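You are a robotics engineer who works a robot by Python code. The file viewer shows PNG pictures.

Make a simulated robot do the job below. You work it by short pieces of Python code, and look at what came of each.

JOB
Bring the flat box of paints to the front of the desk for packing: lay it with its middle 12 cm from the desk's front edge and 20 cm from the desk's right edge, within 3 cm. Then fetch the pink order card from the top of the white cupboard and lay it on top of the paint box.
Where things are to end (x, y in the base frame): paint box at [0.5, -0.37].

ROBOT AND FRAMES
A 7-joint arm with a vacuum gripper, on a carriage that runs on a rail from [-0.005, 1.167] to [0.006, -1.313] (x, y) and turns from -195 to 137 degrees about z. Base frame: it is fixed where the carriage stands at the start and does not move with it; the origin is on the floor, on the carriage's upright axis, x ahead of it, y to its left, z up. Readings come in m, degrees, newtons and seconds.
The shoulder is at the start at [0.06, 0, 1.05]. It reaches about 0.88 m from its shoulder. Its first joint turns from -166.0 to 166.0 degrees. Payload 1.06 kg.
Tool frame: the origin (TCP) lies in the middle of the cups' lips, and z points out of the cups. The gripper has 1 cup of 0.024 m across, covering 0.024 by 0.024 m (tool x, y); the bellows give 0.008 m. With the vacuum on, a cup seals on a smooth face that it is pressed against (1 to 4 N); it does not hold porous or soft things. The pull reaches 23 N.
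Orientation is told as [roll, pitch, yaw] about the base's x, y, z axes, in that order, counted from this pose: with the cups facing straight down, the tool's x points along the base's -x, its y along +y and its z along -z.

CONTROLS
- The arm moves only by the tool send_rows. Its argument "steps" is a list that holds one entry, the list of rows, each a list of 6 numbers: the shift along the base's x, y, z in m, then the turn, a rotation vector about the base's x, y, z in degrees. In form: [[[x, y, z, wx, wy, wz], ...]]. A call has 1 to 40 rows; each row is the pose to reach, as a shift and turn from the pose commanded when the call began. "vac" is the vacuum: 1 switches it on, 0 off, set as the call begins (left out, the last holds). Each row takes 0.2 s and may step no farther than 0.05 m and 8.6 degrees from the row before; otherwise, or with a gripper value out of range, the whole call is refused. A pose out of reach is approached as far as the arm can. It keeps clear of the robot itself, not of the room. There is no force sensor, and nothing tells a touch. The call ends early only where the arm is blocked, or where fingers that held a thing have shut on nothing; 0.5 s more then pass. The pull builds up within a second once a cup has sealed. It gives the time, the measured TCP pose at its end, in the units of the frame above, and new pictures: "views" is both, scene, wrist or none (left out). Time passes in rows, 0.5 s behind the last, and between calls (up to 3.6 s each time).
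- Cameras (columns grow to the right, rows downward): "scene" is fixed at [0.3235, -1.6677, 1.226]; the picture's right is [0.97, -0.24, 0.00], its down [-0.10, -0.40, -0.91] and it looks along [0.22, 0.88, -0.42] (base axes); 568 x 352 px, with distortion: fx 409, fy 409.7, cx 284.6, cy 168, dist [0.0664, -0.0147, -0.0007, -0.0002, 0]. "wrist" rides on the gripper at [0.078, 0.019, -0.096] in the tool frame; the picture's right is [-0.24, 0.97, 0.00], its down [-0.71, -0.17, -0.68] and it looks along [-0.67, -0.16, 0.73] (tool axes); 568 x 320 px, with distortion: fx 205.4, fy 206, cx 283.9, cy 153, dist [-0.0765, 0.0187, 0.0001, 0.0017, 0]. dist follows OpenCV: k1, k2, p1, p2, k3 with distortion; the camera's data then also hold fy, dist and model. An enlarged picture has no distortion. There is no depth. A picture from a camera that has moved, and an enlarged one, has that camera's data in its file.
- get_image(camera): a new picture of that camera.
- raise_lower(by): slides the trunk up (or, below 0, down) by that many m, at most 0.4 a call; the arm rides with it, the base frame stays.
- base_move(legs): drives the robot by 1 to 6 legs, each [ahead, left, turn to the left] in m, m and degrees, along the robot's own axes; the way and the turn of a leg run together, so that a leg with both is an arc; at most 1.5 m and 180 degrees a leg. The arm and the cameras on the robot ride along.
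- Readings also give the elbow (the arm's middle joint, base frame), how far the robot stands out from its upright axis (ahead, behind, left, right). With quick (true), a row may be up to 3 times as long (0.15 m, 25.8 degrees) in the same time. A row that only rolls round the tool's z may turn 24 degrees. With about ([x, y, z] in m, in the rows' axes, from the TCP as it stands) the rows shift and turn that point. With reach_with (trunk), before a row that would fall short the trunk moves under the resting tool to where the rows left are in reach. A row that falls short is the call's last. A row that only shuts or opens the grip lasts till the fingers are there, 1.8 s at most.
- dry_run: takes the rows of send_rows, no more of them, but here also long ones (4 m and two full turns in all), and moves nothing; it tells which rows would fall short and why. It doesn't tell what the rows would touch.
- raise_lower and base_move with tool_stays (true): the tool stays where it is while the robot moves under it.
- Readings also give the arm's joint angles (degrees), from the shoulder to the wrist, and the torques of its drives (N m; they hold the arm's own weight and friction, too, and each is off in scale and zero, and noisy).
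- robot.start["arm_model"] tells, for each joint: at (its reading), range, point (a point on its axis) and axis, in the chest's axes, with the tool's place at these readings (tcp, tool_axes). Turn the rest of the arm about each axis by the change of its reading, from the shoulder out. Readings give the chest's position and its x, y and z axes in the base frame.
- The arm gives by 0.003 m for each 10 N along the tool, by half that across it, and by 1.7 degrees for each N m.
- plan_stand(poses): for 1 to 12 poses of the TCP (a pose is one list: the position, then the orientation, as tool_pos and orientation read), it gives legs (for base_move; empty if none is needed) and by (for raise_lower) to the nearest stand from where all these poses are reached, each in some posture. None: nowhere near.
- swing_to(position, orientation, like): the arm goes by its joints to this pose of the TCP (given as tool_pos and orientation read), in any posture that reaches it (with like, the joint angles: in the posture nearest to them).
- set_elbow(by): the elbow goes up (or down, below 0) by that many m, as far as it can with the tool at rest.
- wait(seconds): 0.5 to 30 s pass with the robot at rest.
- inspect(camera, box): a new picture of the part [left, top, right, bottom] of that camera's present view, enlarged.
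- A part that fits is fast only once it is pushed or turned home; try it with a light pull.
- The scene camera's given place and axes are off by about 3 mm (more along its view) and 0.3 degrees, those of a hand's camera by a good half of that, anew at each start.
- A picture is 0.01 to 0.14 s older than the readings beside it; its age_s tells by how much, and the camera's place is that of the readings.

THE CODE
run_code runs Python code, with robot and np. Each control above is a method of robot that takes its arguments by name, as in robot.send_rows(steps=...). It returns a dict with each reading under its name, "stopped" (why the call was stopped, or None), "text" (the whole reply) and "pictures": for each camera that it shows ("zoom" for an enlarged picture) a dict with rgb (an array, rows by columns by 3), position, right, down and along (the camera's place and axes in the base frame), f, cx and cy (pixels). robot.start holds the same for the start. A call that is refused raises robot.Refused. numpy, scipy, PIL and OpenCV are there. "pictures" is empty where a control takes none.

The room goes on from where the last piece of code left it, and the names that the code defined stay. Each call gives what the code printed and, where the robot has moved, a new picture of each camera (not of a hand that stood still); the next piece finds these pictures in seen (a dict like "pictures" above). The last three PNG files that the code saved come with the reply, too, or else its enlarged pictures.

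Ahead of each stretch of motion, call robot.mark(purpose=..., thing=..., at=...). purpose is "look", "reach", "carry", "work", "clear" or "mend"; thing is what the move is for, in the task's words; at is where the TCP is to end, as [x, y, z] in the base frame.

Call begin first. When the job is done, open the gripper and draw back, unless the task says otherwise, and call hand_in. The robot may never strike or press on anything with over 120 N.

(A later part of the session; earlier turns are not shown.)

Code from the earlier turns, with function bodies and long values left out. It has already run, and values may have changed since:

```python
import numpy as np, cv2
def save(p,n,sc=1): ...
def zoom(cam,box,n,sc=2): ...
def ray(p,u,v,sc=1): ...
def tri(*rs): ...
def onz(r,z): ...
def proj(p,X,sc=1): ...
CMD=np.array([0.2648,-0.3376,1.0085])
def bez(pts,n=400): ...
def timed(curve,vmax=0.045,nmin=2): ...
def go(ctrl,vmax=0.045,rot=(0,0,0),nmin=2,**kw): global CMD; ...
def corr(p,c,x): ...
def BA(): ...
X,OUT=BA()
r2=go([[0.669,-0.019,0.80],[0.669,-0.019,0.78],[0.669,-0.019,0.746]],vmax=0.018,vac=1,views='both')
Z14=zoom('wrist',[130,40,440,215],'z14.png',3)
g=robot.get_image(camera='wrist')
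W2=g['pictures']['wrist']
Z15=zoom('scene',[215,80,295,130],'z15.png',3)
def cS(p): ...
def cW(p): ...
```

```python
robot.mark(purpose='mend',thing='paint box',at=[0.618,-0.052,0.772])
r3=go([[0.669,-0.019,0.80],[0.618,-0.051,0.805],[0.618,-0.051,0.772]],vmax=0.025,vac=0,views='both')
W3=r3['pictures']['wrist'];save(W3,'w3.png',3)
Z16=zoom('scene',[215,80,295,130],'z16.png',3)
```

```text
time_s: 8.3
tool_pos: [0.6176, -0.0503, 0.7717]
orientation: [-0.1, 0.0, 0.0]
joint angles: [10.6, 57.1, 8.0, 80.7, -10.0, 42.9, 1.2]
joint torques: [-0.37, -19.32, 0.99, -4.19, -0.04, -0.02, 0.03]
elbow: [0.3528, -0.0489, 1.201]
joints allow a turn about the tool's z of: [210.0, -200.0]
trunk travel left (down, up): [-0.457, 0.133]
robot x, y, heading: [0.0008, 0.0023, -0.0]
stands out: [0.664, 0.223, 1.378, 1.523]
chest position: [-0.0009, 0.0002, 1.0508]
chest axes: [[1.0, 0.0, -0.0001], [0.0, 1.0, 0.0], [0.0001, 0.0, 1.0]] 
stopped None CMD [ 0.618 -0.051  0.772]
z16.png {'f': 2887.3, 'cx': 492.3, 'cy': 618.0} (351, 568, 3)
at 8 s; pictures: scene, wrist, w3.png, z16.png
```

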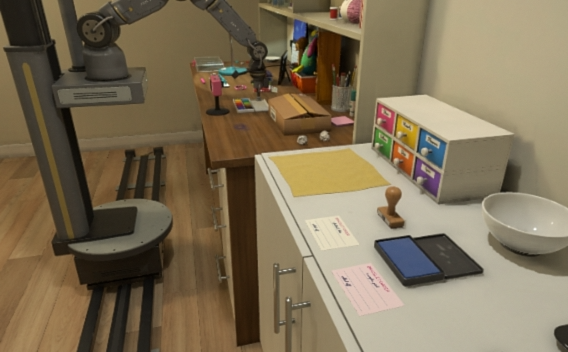

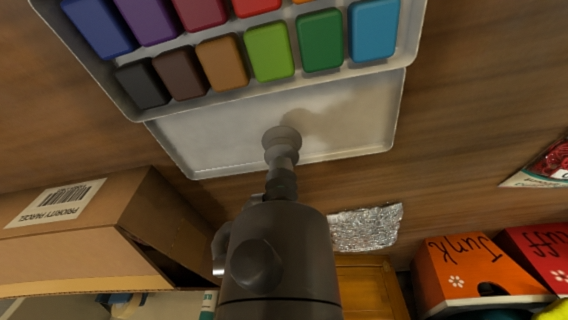

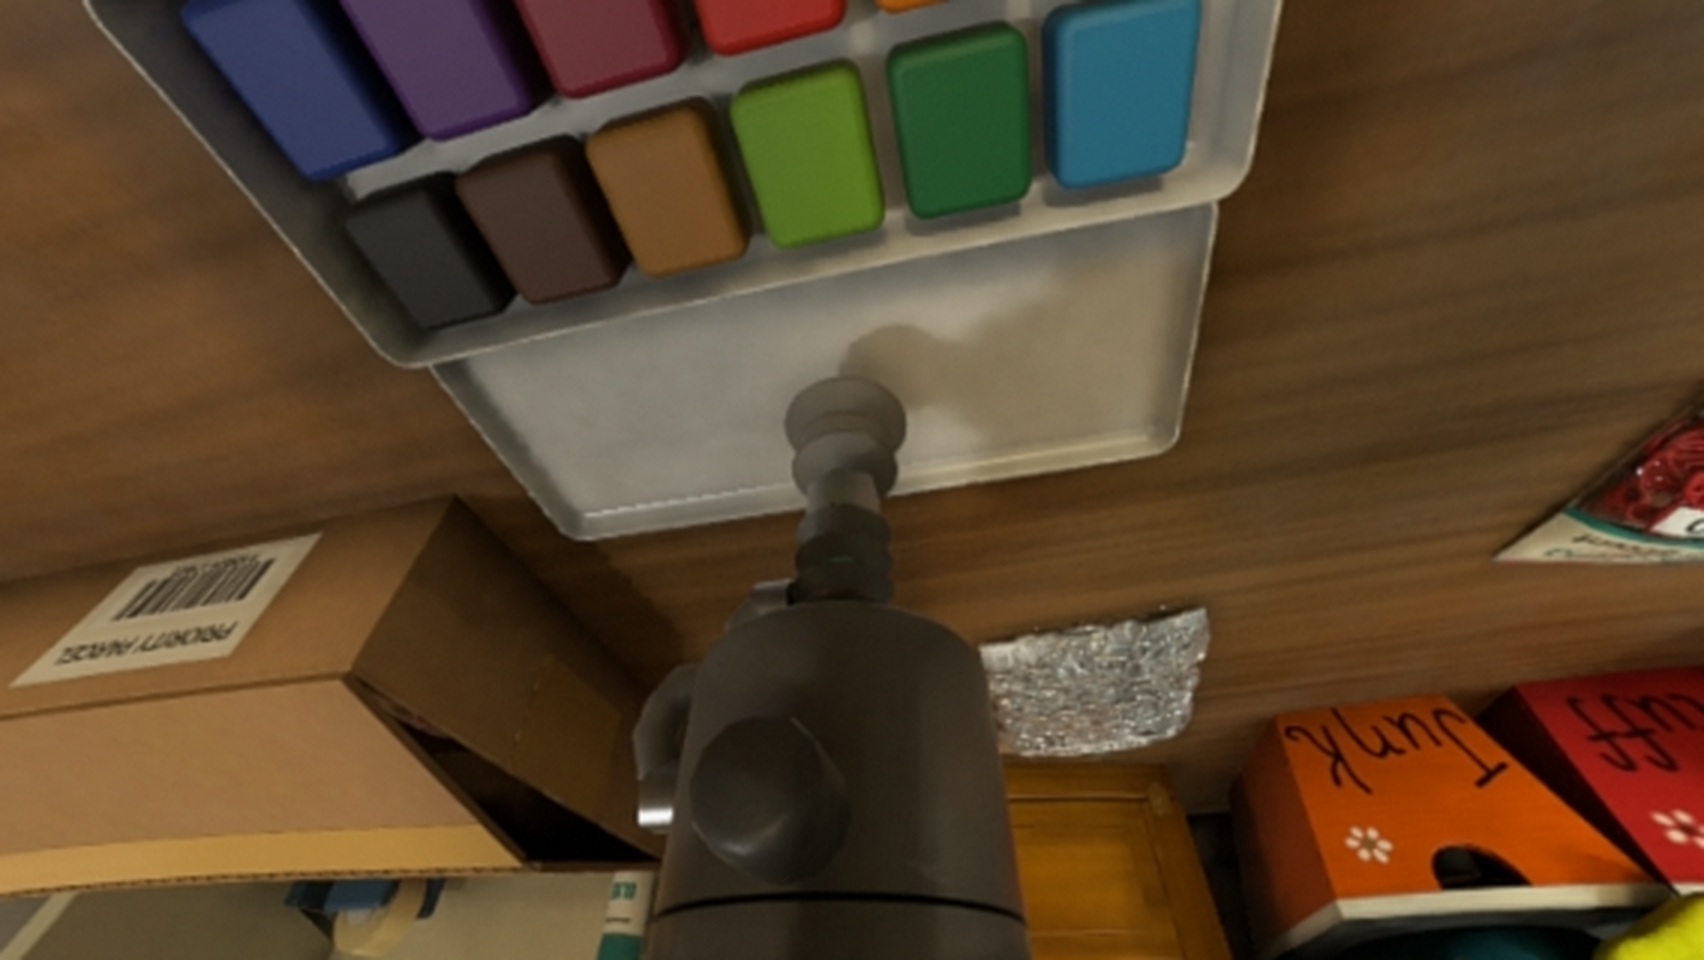

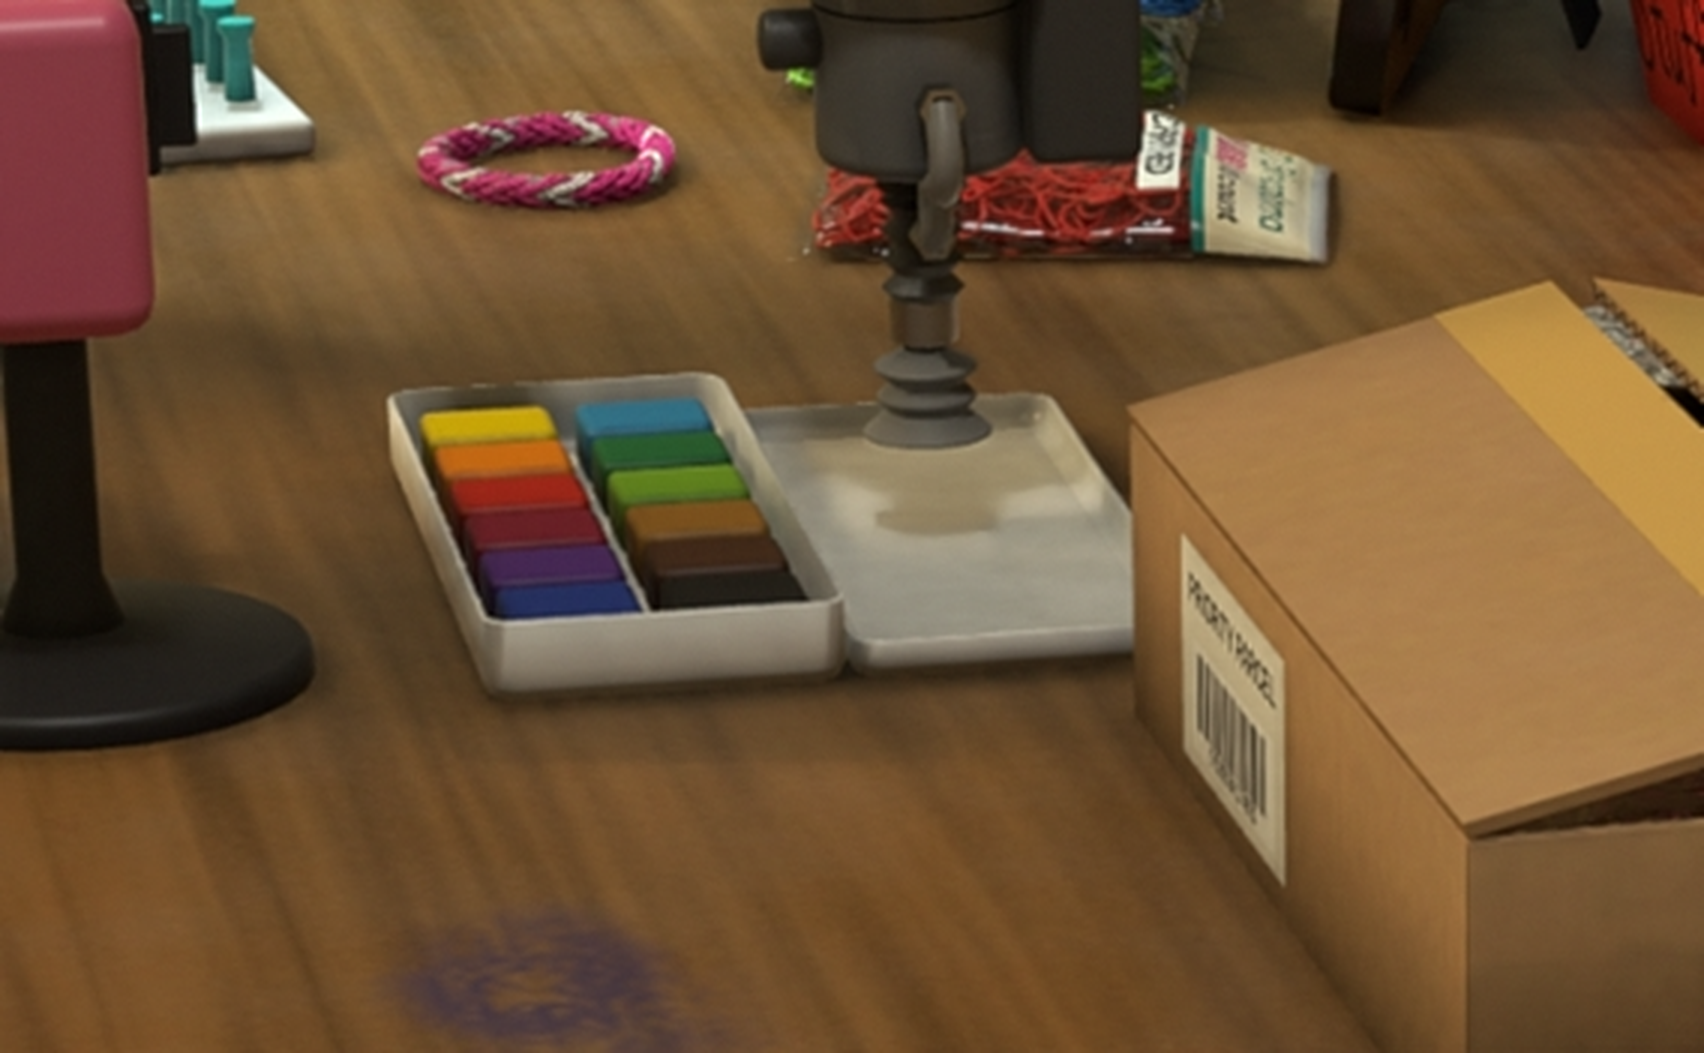

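```python
A={}
for n,q in dict(nf=(492,621),ff=(392,394),fb=(718,374),nb=(840,597)).items(): A[n]=onz(ray(cS(Z16),*q,3),0.7653);print('rim',n,A[n])
A['lfb']=onz(ray(cW(W3),1172,447,3),0.757);A['lnb']=onz(ray(cW(W3),572,538,3),0.757)
print(A['lfb'],A['lnb'],onz(ray(cW(W3),1240,190,3),0.7653),onz(ray(cW(W3),402,365,3),0.7653))
C=(A['nf']+A['ff']+A['lfb']+A['lnb'])/4
d=(A['ff']-A['nf']+A['lfb']-A['lnb']);yaw=np.arctan2(-d[0],d[1]);print(C,np.degrees(yaw))
G=C[:2]+0.021*np.array([np.cos(yaw),np.sin(yaw)]);print(G)
robot.mark(purpose='reach',thing='paint box',at=[float(G[0]),float(G[1]),0.753])
r4=go([[G[0],G[1],0.770],[G[0],G[1],0.765],[G[0],G[1],0.753]],vmax=0.009,views='both')
W4=r4['pictures']['wrist'];save(W4,'w4.png',3)
Z17=zoom('scene',[215,80,295,130],'z17.png',3)
Z18=zoom('wrist',[230,110,340,180],'z18.png',2)
```

```text
rim nf [ 0.5203 -0.1364  0.7653]
rim ff [0.5231 0.0239 0.7653]
rim fb [0.5886 0.0231 0.7653]
rim nb [ 0.5848 -0.1368  0.7653]
[0.656  0.0234 0.757 ] [ 0.6527 -0.1418  0.757 ] [0.5886 0.0248 0.7653] [ 0.5852 -0.1392  0.7653]
[ 0.588025 -0.057725  0.76115 ] -1.0736201169032695
[ 0.60902131 -0.05811848]
time_s: 9.5
tool_pos: [0.6082, -0.0592, 0.7534]
orientation: [-0.1, 0.0, 0.0]
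joint angles: [11.3, 58.3, 7.7, 82.1, -10.2, 40.3, 0.6]
joint torques: [-0.26, -18.85, 0.93, -4.02, -0.05, -0.2, -0.01]
elbow: [0.3544, -0.0536, 1.1931]
joints allow a turn about the tool's z of: [210.0, -200.0]
trunk travel left (down, up): [-0.457, 0.133]
robot x, y, heading: [0.0008, 0.0023, -0.0]
stands out: [0.655, 0.223, 1.378, 1.523]
chest position: [-0.001, 0.0002, 1.0508]
chest axes: [[1.0, 0.0, 0.0], [0.0, 1.0, 0.0], [0.0, 0.0, 1.0]] 
stopped None CMD [ 0.60902131 -0.05811848  0.753     ]
z17.png {'f': 2887.3, 'cx': 492.3, 'cy': 618.0} (351, 568, 3)
z18.png {'f': 931.2, 'cx': 279.2, 'cy': 196.1} (319, 568, 3)
at 10 s; pictures: scene, wrist, w4.png, z17.png, z18.png
```

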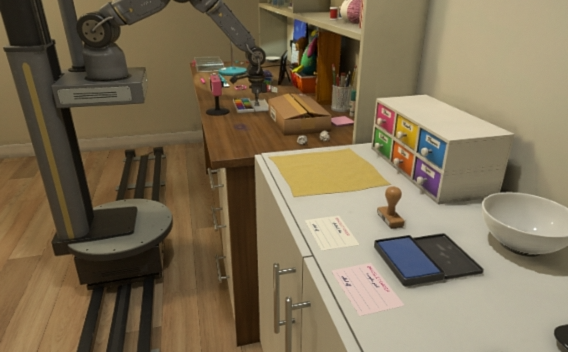

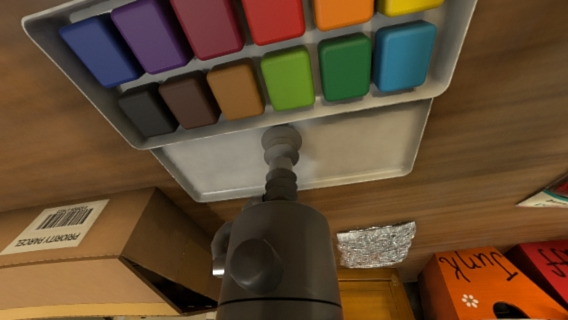

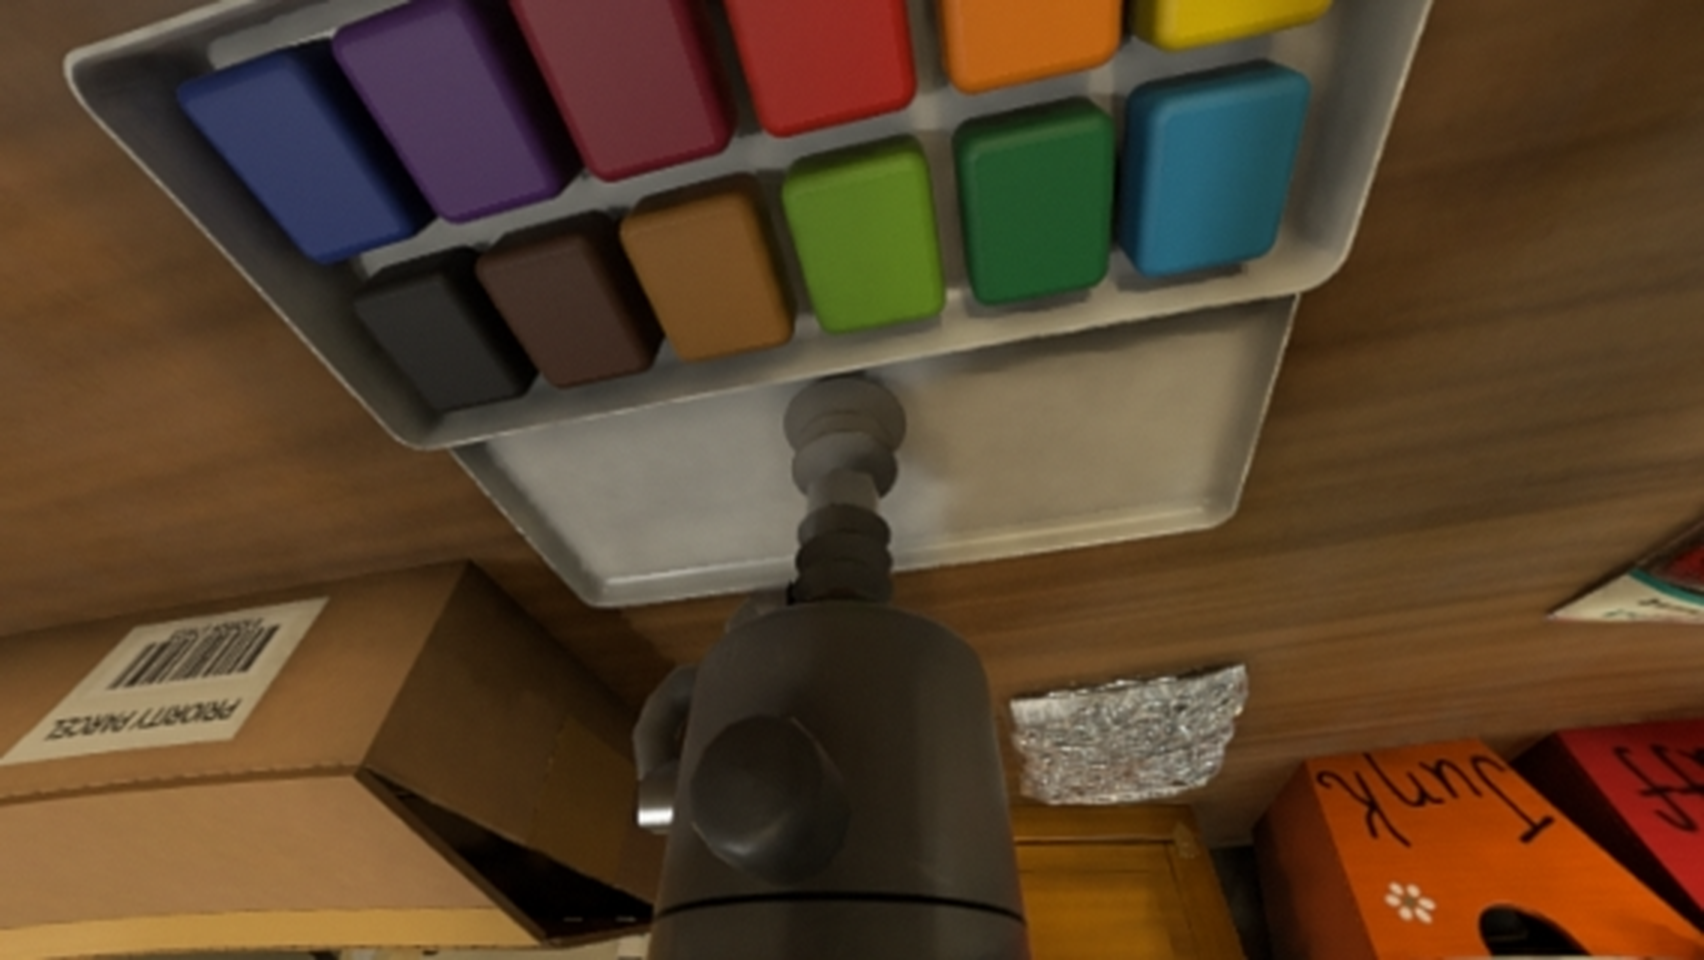

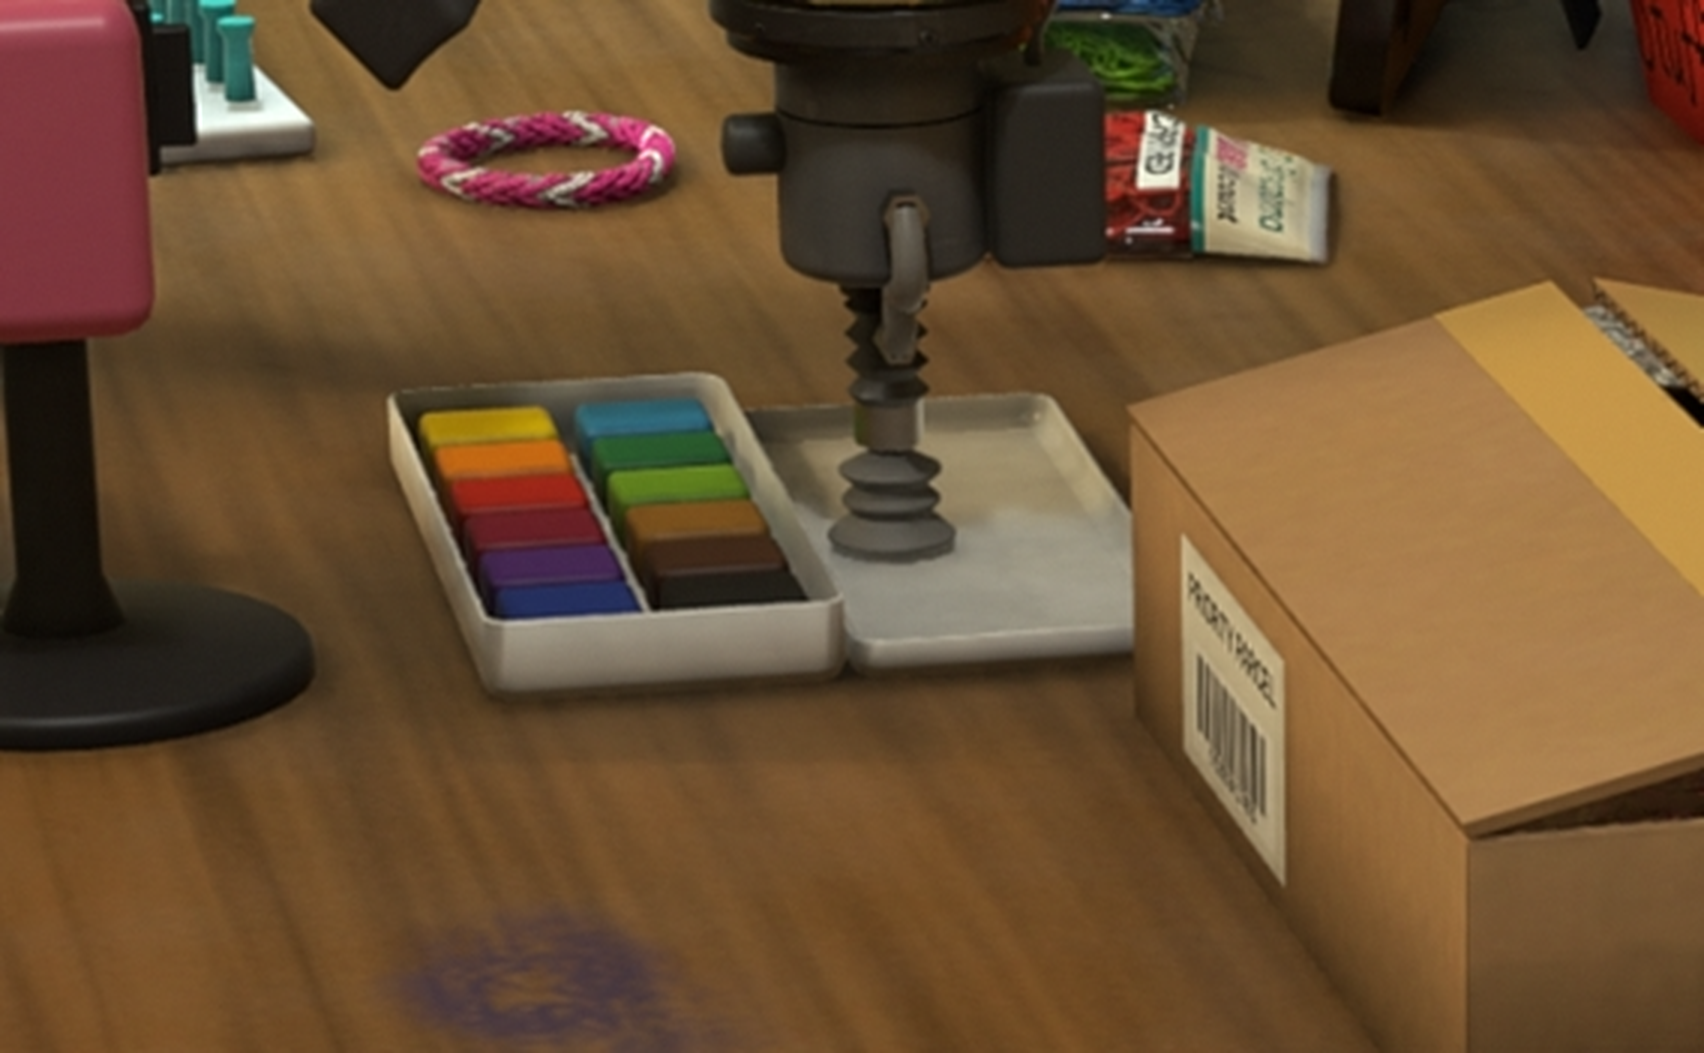

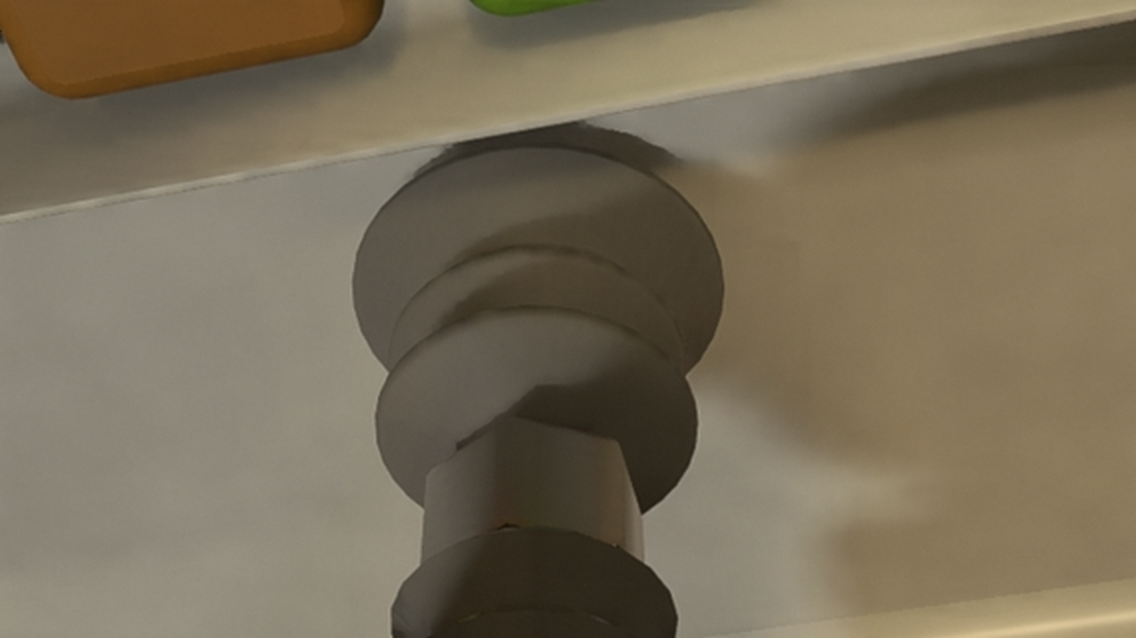

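```python
robot.mark(purpose='reach',thing='paint box',at=[float(G[0]),float(G[1]),0.745])
r5=go([[G[0],G[1],0.745]],vmax=0.004,vac=1,views='none')
r5=robot.wait(seconds=0.6);print(r5['text'])
Z19=zoom('scene',[215,80,295,130],'z19.png',2)
Z20=zoom('wrist',[230,110,340,180],'z20.png',2)
```

```text
time_s: 10.4
tool_pos: [0.6087, -0.0577, 0.7491]
orientation: [0.0, -0.1, 0.0]
joint angles: [11.2, 58.9, 7.6, 81.8, -10.2, 39.9, 0.6]
joint torques: [-0.24, -0.25, -0.68, 2.39, -0.11, -0.68, -0.02]
elbow: [0.3564, -0.0537, 1.1921]
joints allow a turn about the tool's z of: [210.0, -200.0]
trunk travel left (down, up): [-0.457, 0.133]
robot x, y, heading: [0.0008, 0.0023, -0.0]
stands out: [0.655, 0.223, 1.378, 1.523]
chest position: [-0.0018, -0.0004, 1.0505]
chest axes: [[1.0, 0.0, 0.0009], [0.0, 1.0, -0.0001], [-0.0009, 0.0001, 1.0]] 
stopped None CMD [ 0.60902131 -0.05811848  0.745     ]
time_s: 11.0
tool_pos: [0.609, -0.0584, 0.75]
orientation: [-0.1, 0.0, 0.0]
joint angles: [11.2, 58.9, 7.6, 81.8, -10.2, 39.9, 0.6]
joint torques: [0.18, -1.22, -0.62, 2.2, -0.11, -0.52, 0.0]
elbow: [0.3598, -0.055, 1.1919]
trunk travel left (down, up): [-0.457, 0.133]
robot x, y, heading: [0.0008, 0.0023, -0.0]
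stands out: [0.655, 0.223, 1.378, 1.523]
chest position: [-0.0016, -0.0004, 1.0503]
chest axes: [[1.0, 0.0, 0.0007], [0.0, 1.0, -0.0001], [-0.0007, 0.0001, 1.0]]
z19.png {'f': 2887.3, 'cx': 492.3, 'cy': 618.0} (351, 568, 3)
z20.png {'f': 931.2, 'cx': 279.2, 'cy': 196.1} (319, 568, 3)
at 11 s; pictures: scene, wrist, z19.png, z20.png
```

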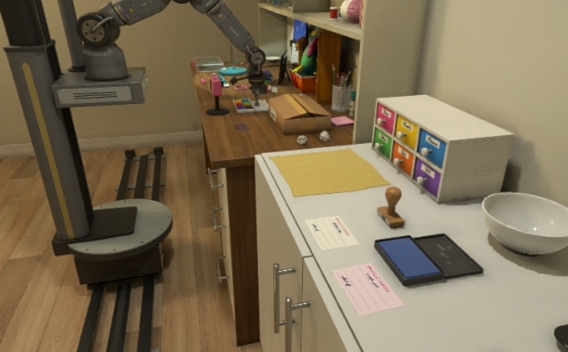

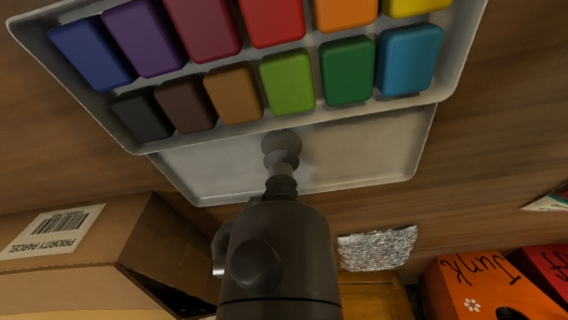

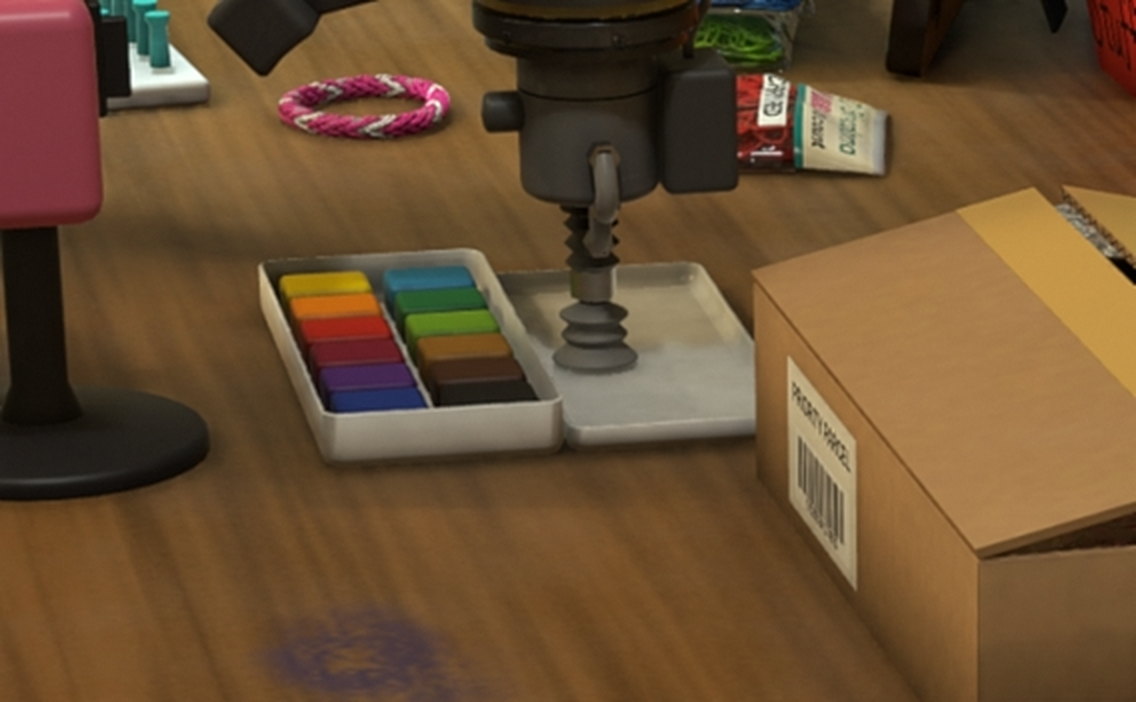

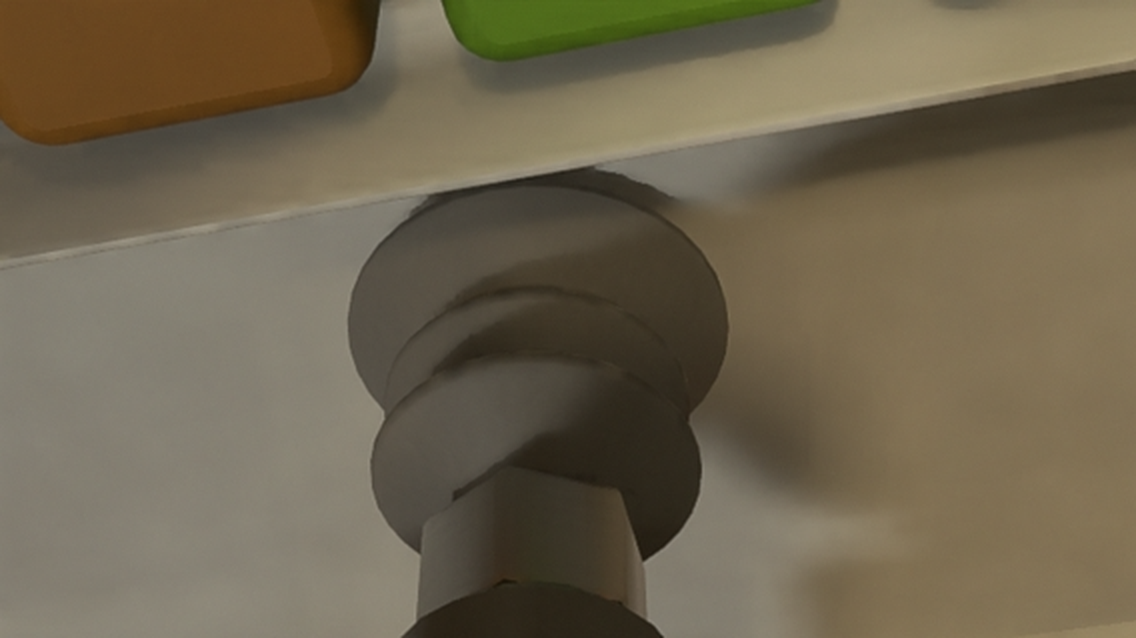

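```python
robot.mark(purpose='carry',thing='paint box',at=[0.534,-0.369,0.751])
r6=go([[G[0],G[1],0.80]],vmax=0.018,views='both')
Z21=zoom('scene',[205,65,305,127],'z21.png',3)
```

```text
time_s: 12.3
tool_pos: [0.6083, -0.0592, 0.8017]
orientation: [0.0, 0.0, 0.0]
joint angles: [11.7, 52.4, 8.3, 84.1, -9.4, 44.1, 0.1]
joint torques: [0.06, -6.31, -0.08, 0.54, 0.0, -0.01, -0.02]
elbow: [0.3411, -0.0532, 1.2225]
joints allow a turn about the tool's z of: [210.0, -200.0]
trunk travel left (down, up): [-0.457, 0.133]
robot x, y, heading: [0.0008, 0.0023, -0.0]
stands out: [0.654, 0.223, 1.378, 1.523]
chest position: [-0.0001, -0.0002, 1.0504]
chest axes: [[1.0, 0.0, -0.0001], [0.0, 1.0, 0.0], [0.0001, 0.0, 1.0]] 
stopped None CMD [ 0.60902131 -0.05811848  0.8       ]
z21.png {'f': 2330.2, 'cx': 451.8, 'cy': 583.1} (351, 568, 3)
at 12 s; pictures: scene, wrist, z21.png
```

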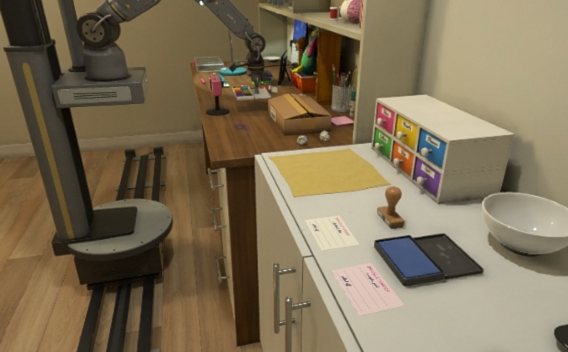

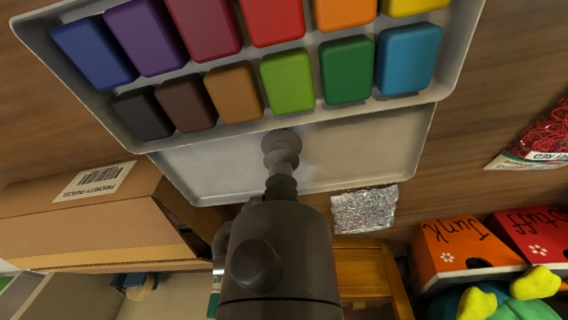

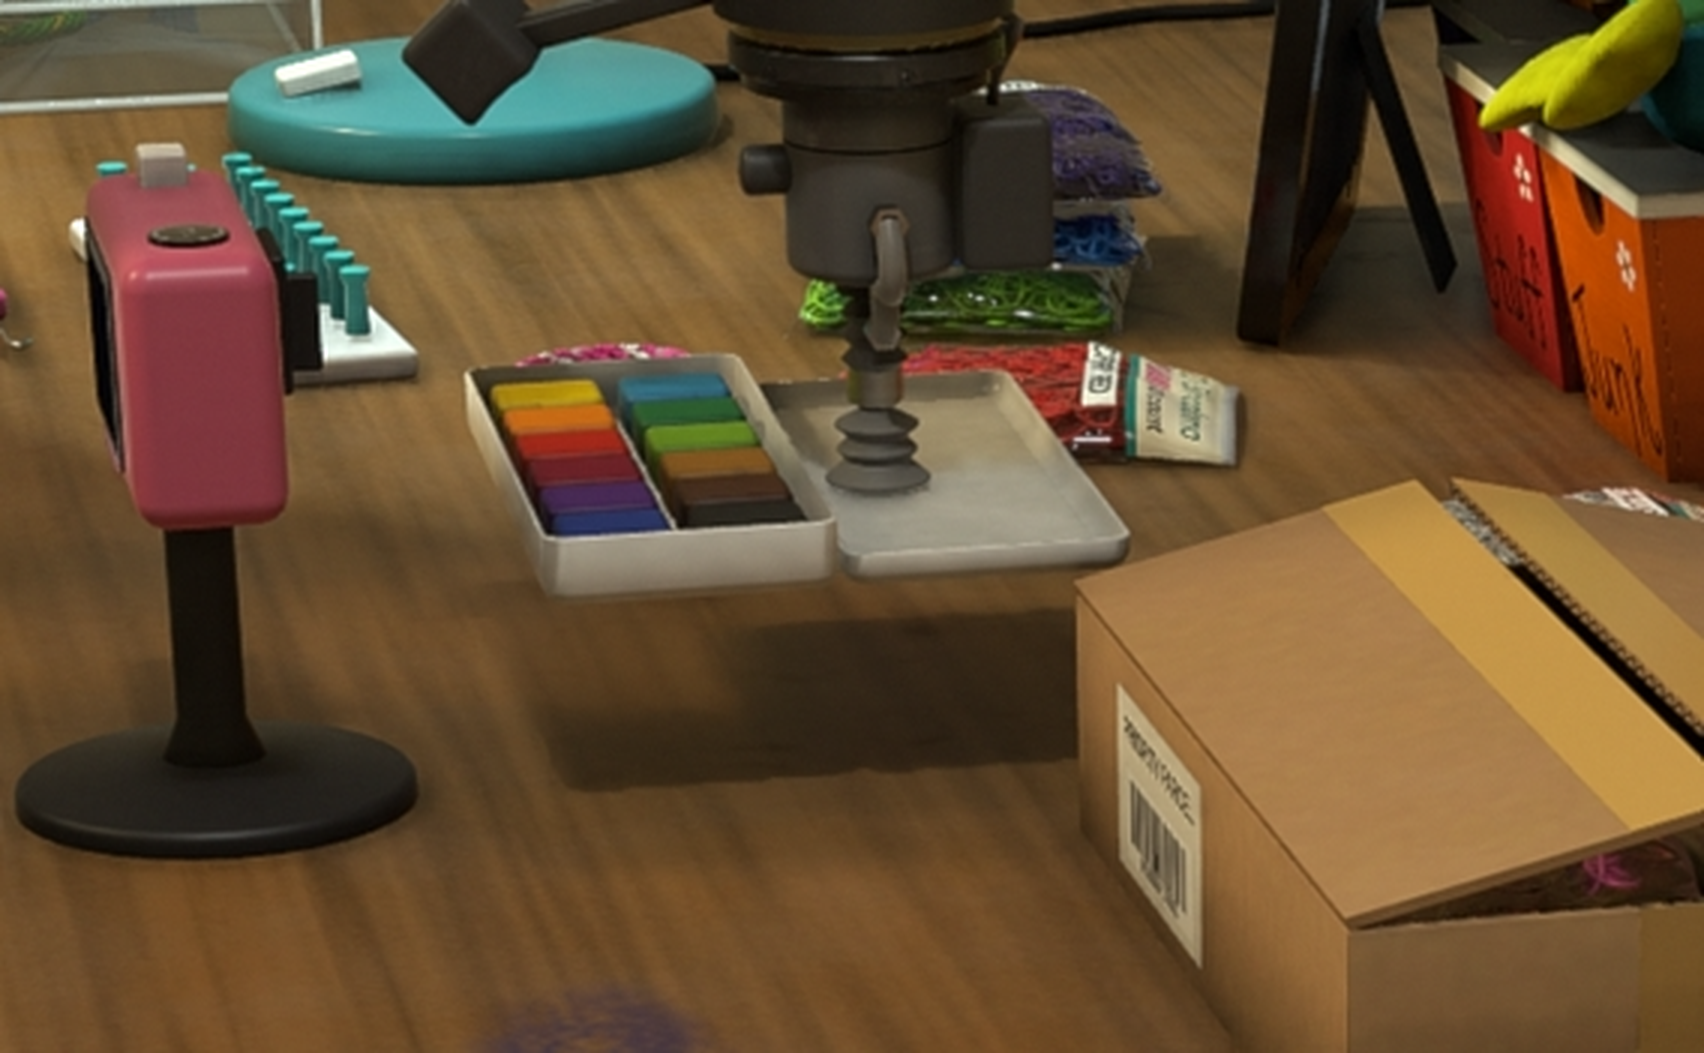

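```python
T=np.array([0.533,-0.369])
ctrl=[[0.609,-0.058,0.90],[0.61,-0.16,0.875],[0.58,-0.33,0.86],[T[0],T[1],0.87],[T[0],T[1],0.768]]
cv=bez([CMD]+ctrl)
def gap(q,lo,hi):
    a=q+[-0.092,-0.085,-0.004];b=q+[0.05,0.085,0.02]
    return np.linalg.norm(np.maximum(0,np.maximum(np.array(lo)-b,a-np.array(hi))))
g1=min(gap(q,[0.632,-0.42,0.75],[0.8,-0.17,0.816]) for q in cv);g2=min(gap(q,[0.42,-0.16,0.75],[0.475,-0.05,0.9]) for q in cv)
print(g1,g2)
assert g1>0.02 and g2>0.025
r7=go(ctrl,vmax=0.036,views='both')
Z22=zoom('scene',[195,95,315,170],'z22.png',3)
W7=r7['pictures']['wrist'];save(W7,'w7.png',3)
```

```text
0.02393426827605623 0.01572243416786192
Traceback (most recent call last):
  File "code15", line 10, in <module>
    assert g1>0.02 and g2>0.025
           ^^^^^^^^^^^^^^^^^^^^
AssertionError
at 12 s; pictures: none, as the robot has not moved
```

```python
ctrl=[[0.609,-0.058,0.91],[0.615,-0.16,0.875],[0.615,-0.33,0.87],[T[0],T[1],0.88],[T[0],T[1],0.768]]
cv=bez([CMD]+ctrl)
g1=min(gap(q,[0.632,-0.42,0.75],[0.8,-0.17,0.816]) for q in cv);g2=min(gap(q,[0.42,-0.16,0.75],[0.475,-0.05,0.9]) for q in cv)
print(g1,g2)
assert g1>0.02 and g2>0.025
r7=go(ctrl,vmax=0.036,views='both')
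Z22=zoom('scene',[195,95,315,170],'z22.png',3)
W7=r7['pictures']['wrist'];save(W7,'w7.png',3)
```

```text
0.024666638240107674 0.028384776186550456
time_s: 16.4
tool_pos: [0.5345, -0.3697, 0.7683]
orientation: [0.0, 0.0, 0.0]
joint angles: [41.6, 63.7, 6.5, 67.2, -7.6, 49.4, -33.8]
joint torques: [-0.36, -7.87, -0.15, 1.08, -0.11, -0.17, 0.04]
elbow: [0.2985, -0.2034, 1.1628]
joints allow a turn about the tool's z of: [240.0, -160.0]
trunk travel left (down, up): [-0.457, 0.133]
robot x, y, heading: [0.0008, 0.0023, -0.0]
stands out: [0.591, 0.223, 1.378, 1.523]
chest position: [-0.0001, -0.0002, 1.0504]
chest axes: [[1.0, 0.0, -0.0001], [0.0, 1.0, 0.0], [0.0001, 0.0, 1.0]] 
stopped None CMD [ 0.533 -0.369  0.768]
z22.png {'f': 1922.7, 'cx': 422.3, 'cy': 341.5} (351, 568, 3)
at 16 s; pictures: scene, wrist, z22.png, w7.png
```

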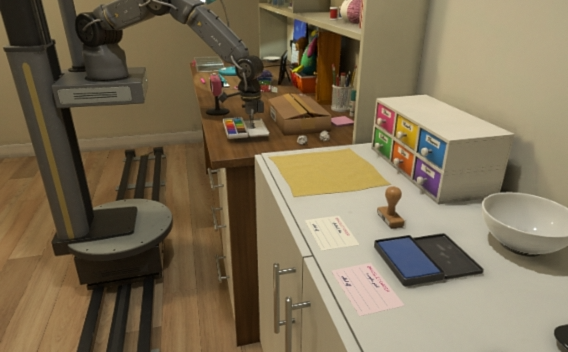

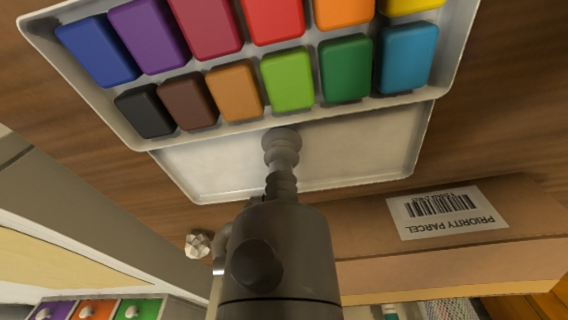

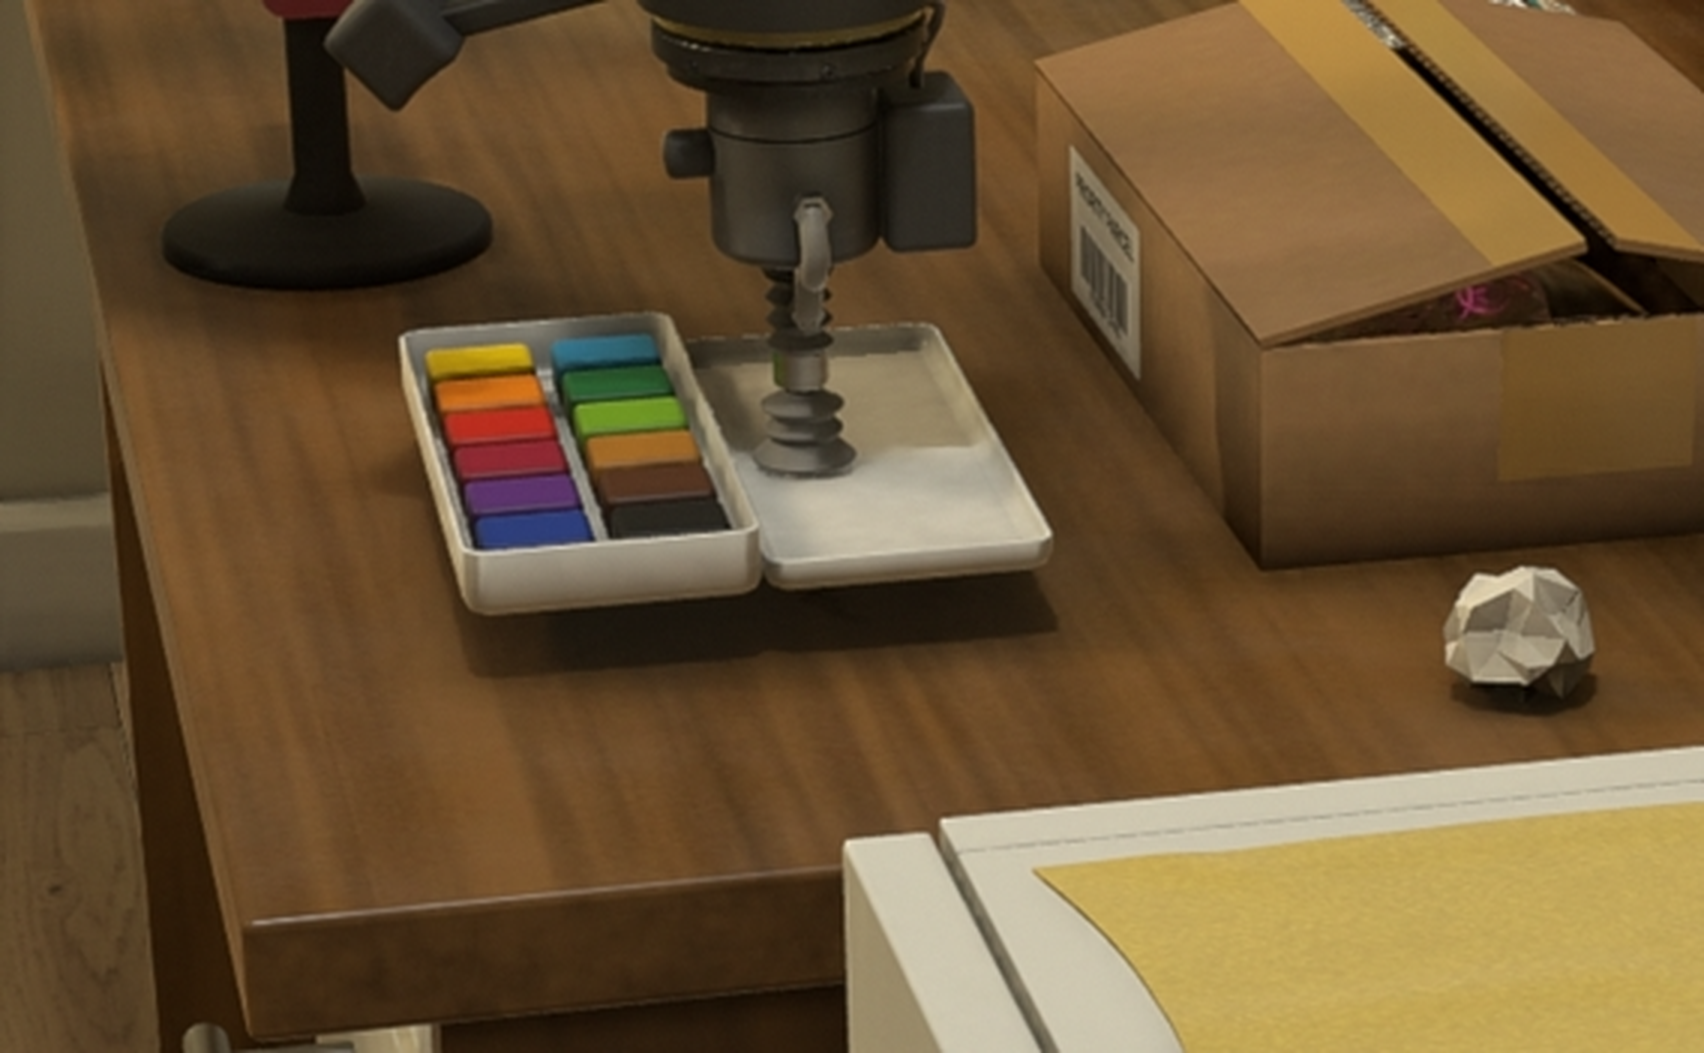

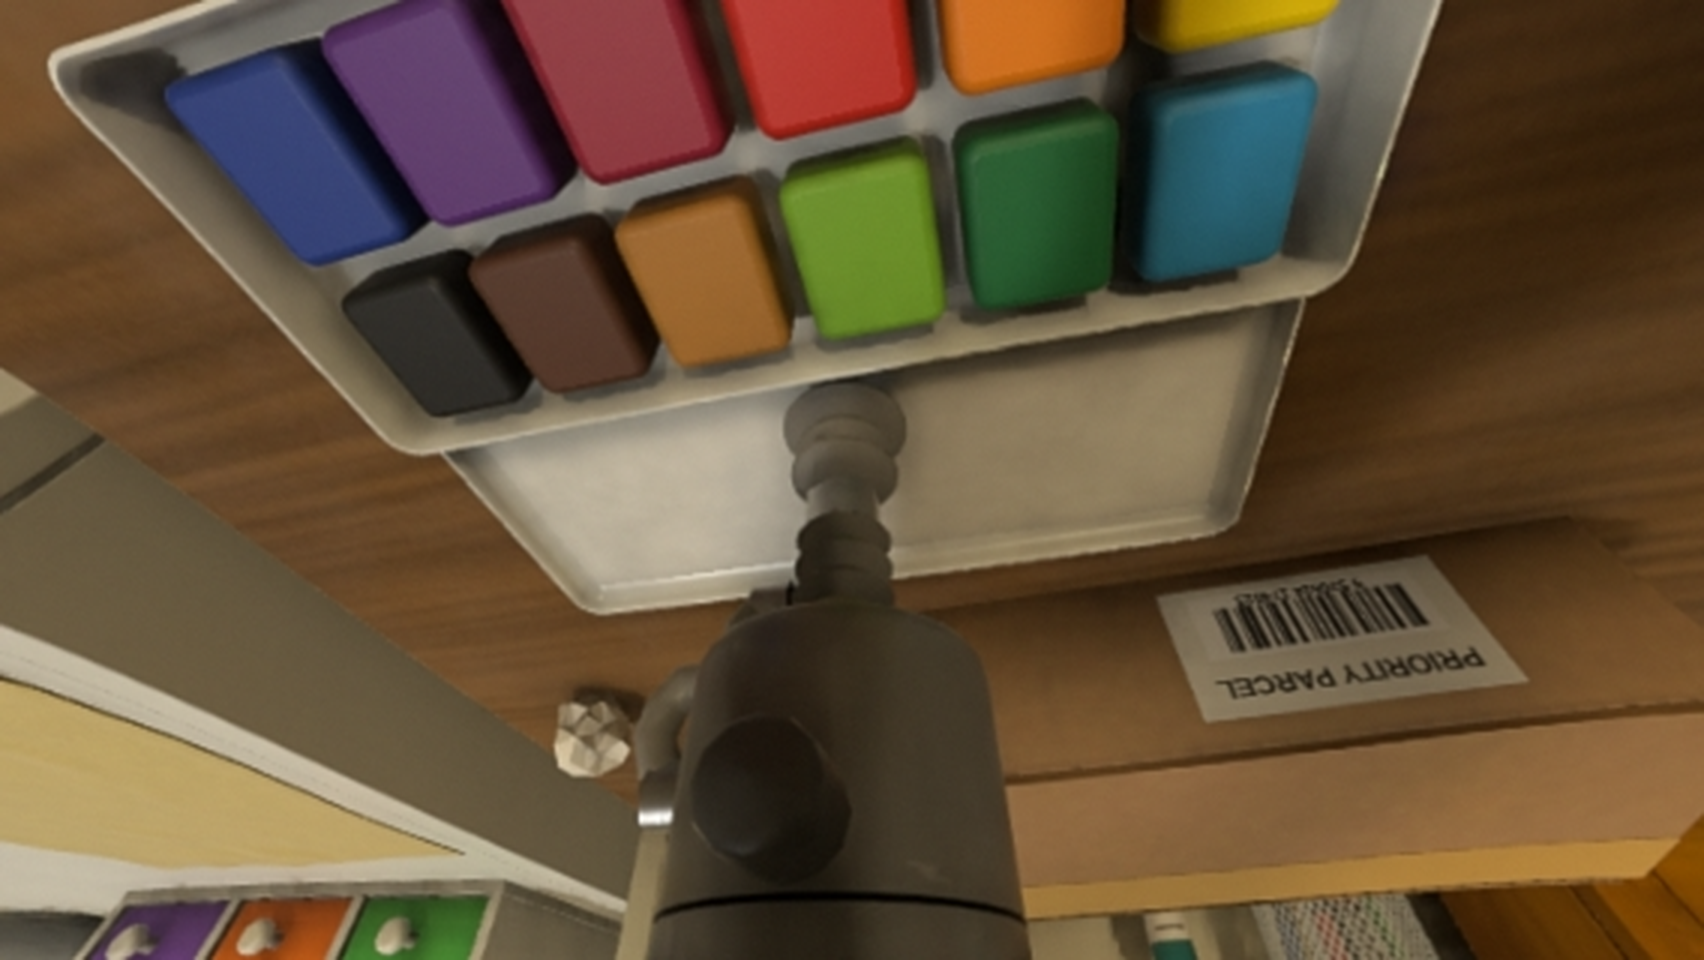

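```python
robot.mark(purpose='carry',thing='paint box',at=[0.533,-0.369,0.7505])
r8=go([[T[0],T[1],0.7505]],vmax=0.007,views='none')
robot.mark(purpose='clear',thing='paint box',at=[0.533,-0.369,0.87])
r9=robot.send_rows(steps=[[[0,0,0,0,0,0]]],vac=0);print(r9['text'])
Z23=zoom('scene',[195,95,315,170],'z23.png',3)
for y in(-0.8,-0.85,-0.9):
    print(robot.plan_stand(poses=[[0.574,-1.199,0.775,0,0,0],[0.55,-1.19,0.88,0,0,0]])['text']);break
```

```text
time_s: 17.4
tool_pos: [0.5349, -0.3711, 0.7528]
orientation: [0.0, 0.0, 0.0]
joint angles: [41.5, 65.8, 6.3, 66.0, -7.7, 48.6, -33.8]
joint torques: [-0.99, -4.54, 0.04, 1.55, 0.09, -0.17, -0.01]
elbow: [0.2996, -0.2072, 1.1539]
joints allow a turn about the tool's z of: [240.0, -160.0]
trunk travel left (down, up): [-0.457, 0.133]
robot x, y, heading: [0.0008, 0.0023, -0.0]
stands out: [0.591, 0.223, 1.378, 1.523]
chest position: [-0.0003, -0.0001, 1.0505]
chest axes: [[1.0, 0.0, 0.0002], [0.0, 1.0, -0.0001], [-0.0002, 0.0001, 1.0]] 
stopped None CMD [ 0.533  -0.369   0.7505]
time_s: 18.2
tool_pos: [0.5323, -0.3699, 0.7519]
orientation: [0.0, 0.0, 0.0]
joint angles: [41.6, 65.8, 6.3, 66.1, -7.7, 48.5, -33.8]
joint torques: [0.11, -19.52, 1.04, -3.91, -0.04, -0.12, -0.03]
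elbow: [0.2996, -0.2072, 1.1539]
joints allow a turn about the tool's z of: [240.0, -160.0]
trunk travel left (down, up): [-0.457, 0.133]
robot x, y, heading: [0.0008, 0.0023, -0.0]
stands out: [0.591, 0.223, 1.378, 1.523]
chest position: [-0.0003, -0.0002, 1.0504]
chest axes: [[1.0, 0.0, 0.0001], [0.0, 1.0, 0.0], [-0.0001, 0.0, 1.0]]
z23.png {'f': 1922.7, 'cx': 422.3, 'cy': 341.5} (351, 568, 3)
legs: [[0.0044, -1.0459, 0.0]]
by: 0.0
at 18 s; pictures: scene, wrist, z23.png
```

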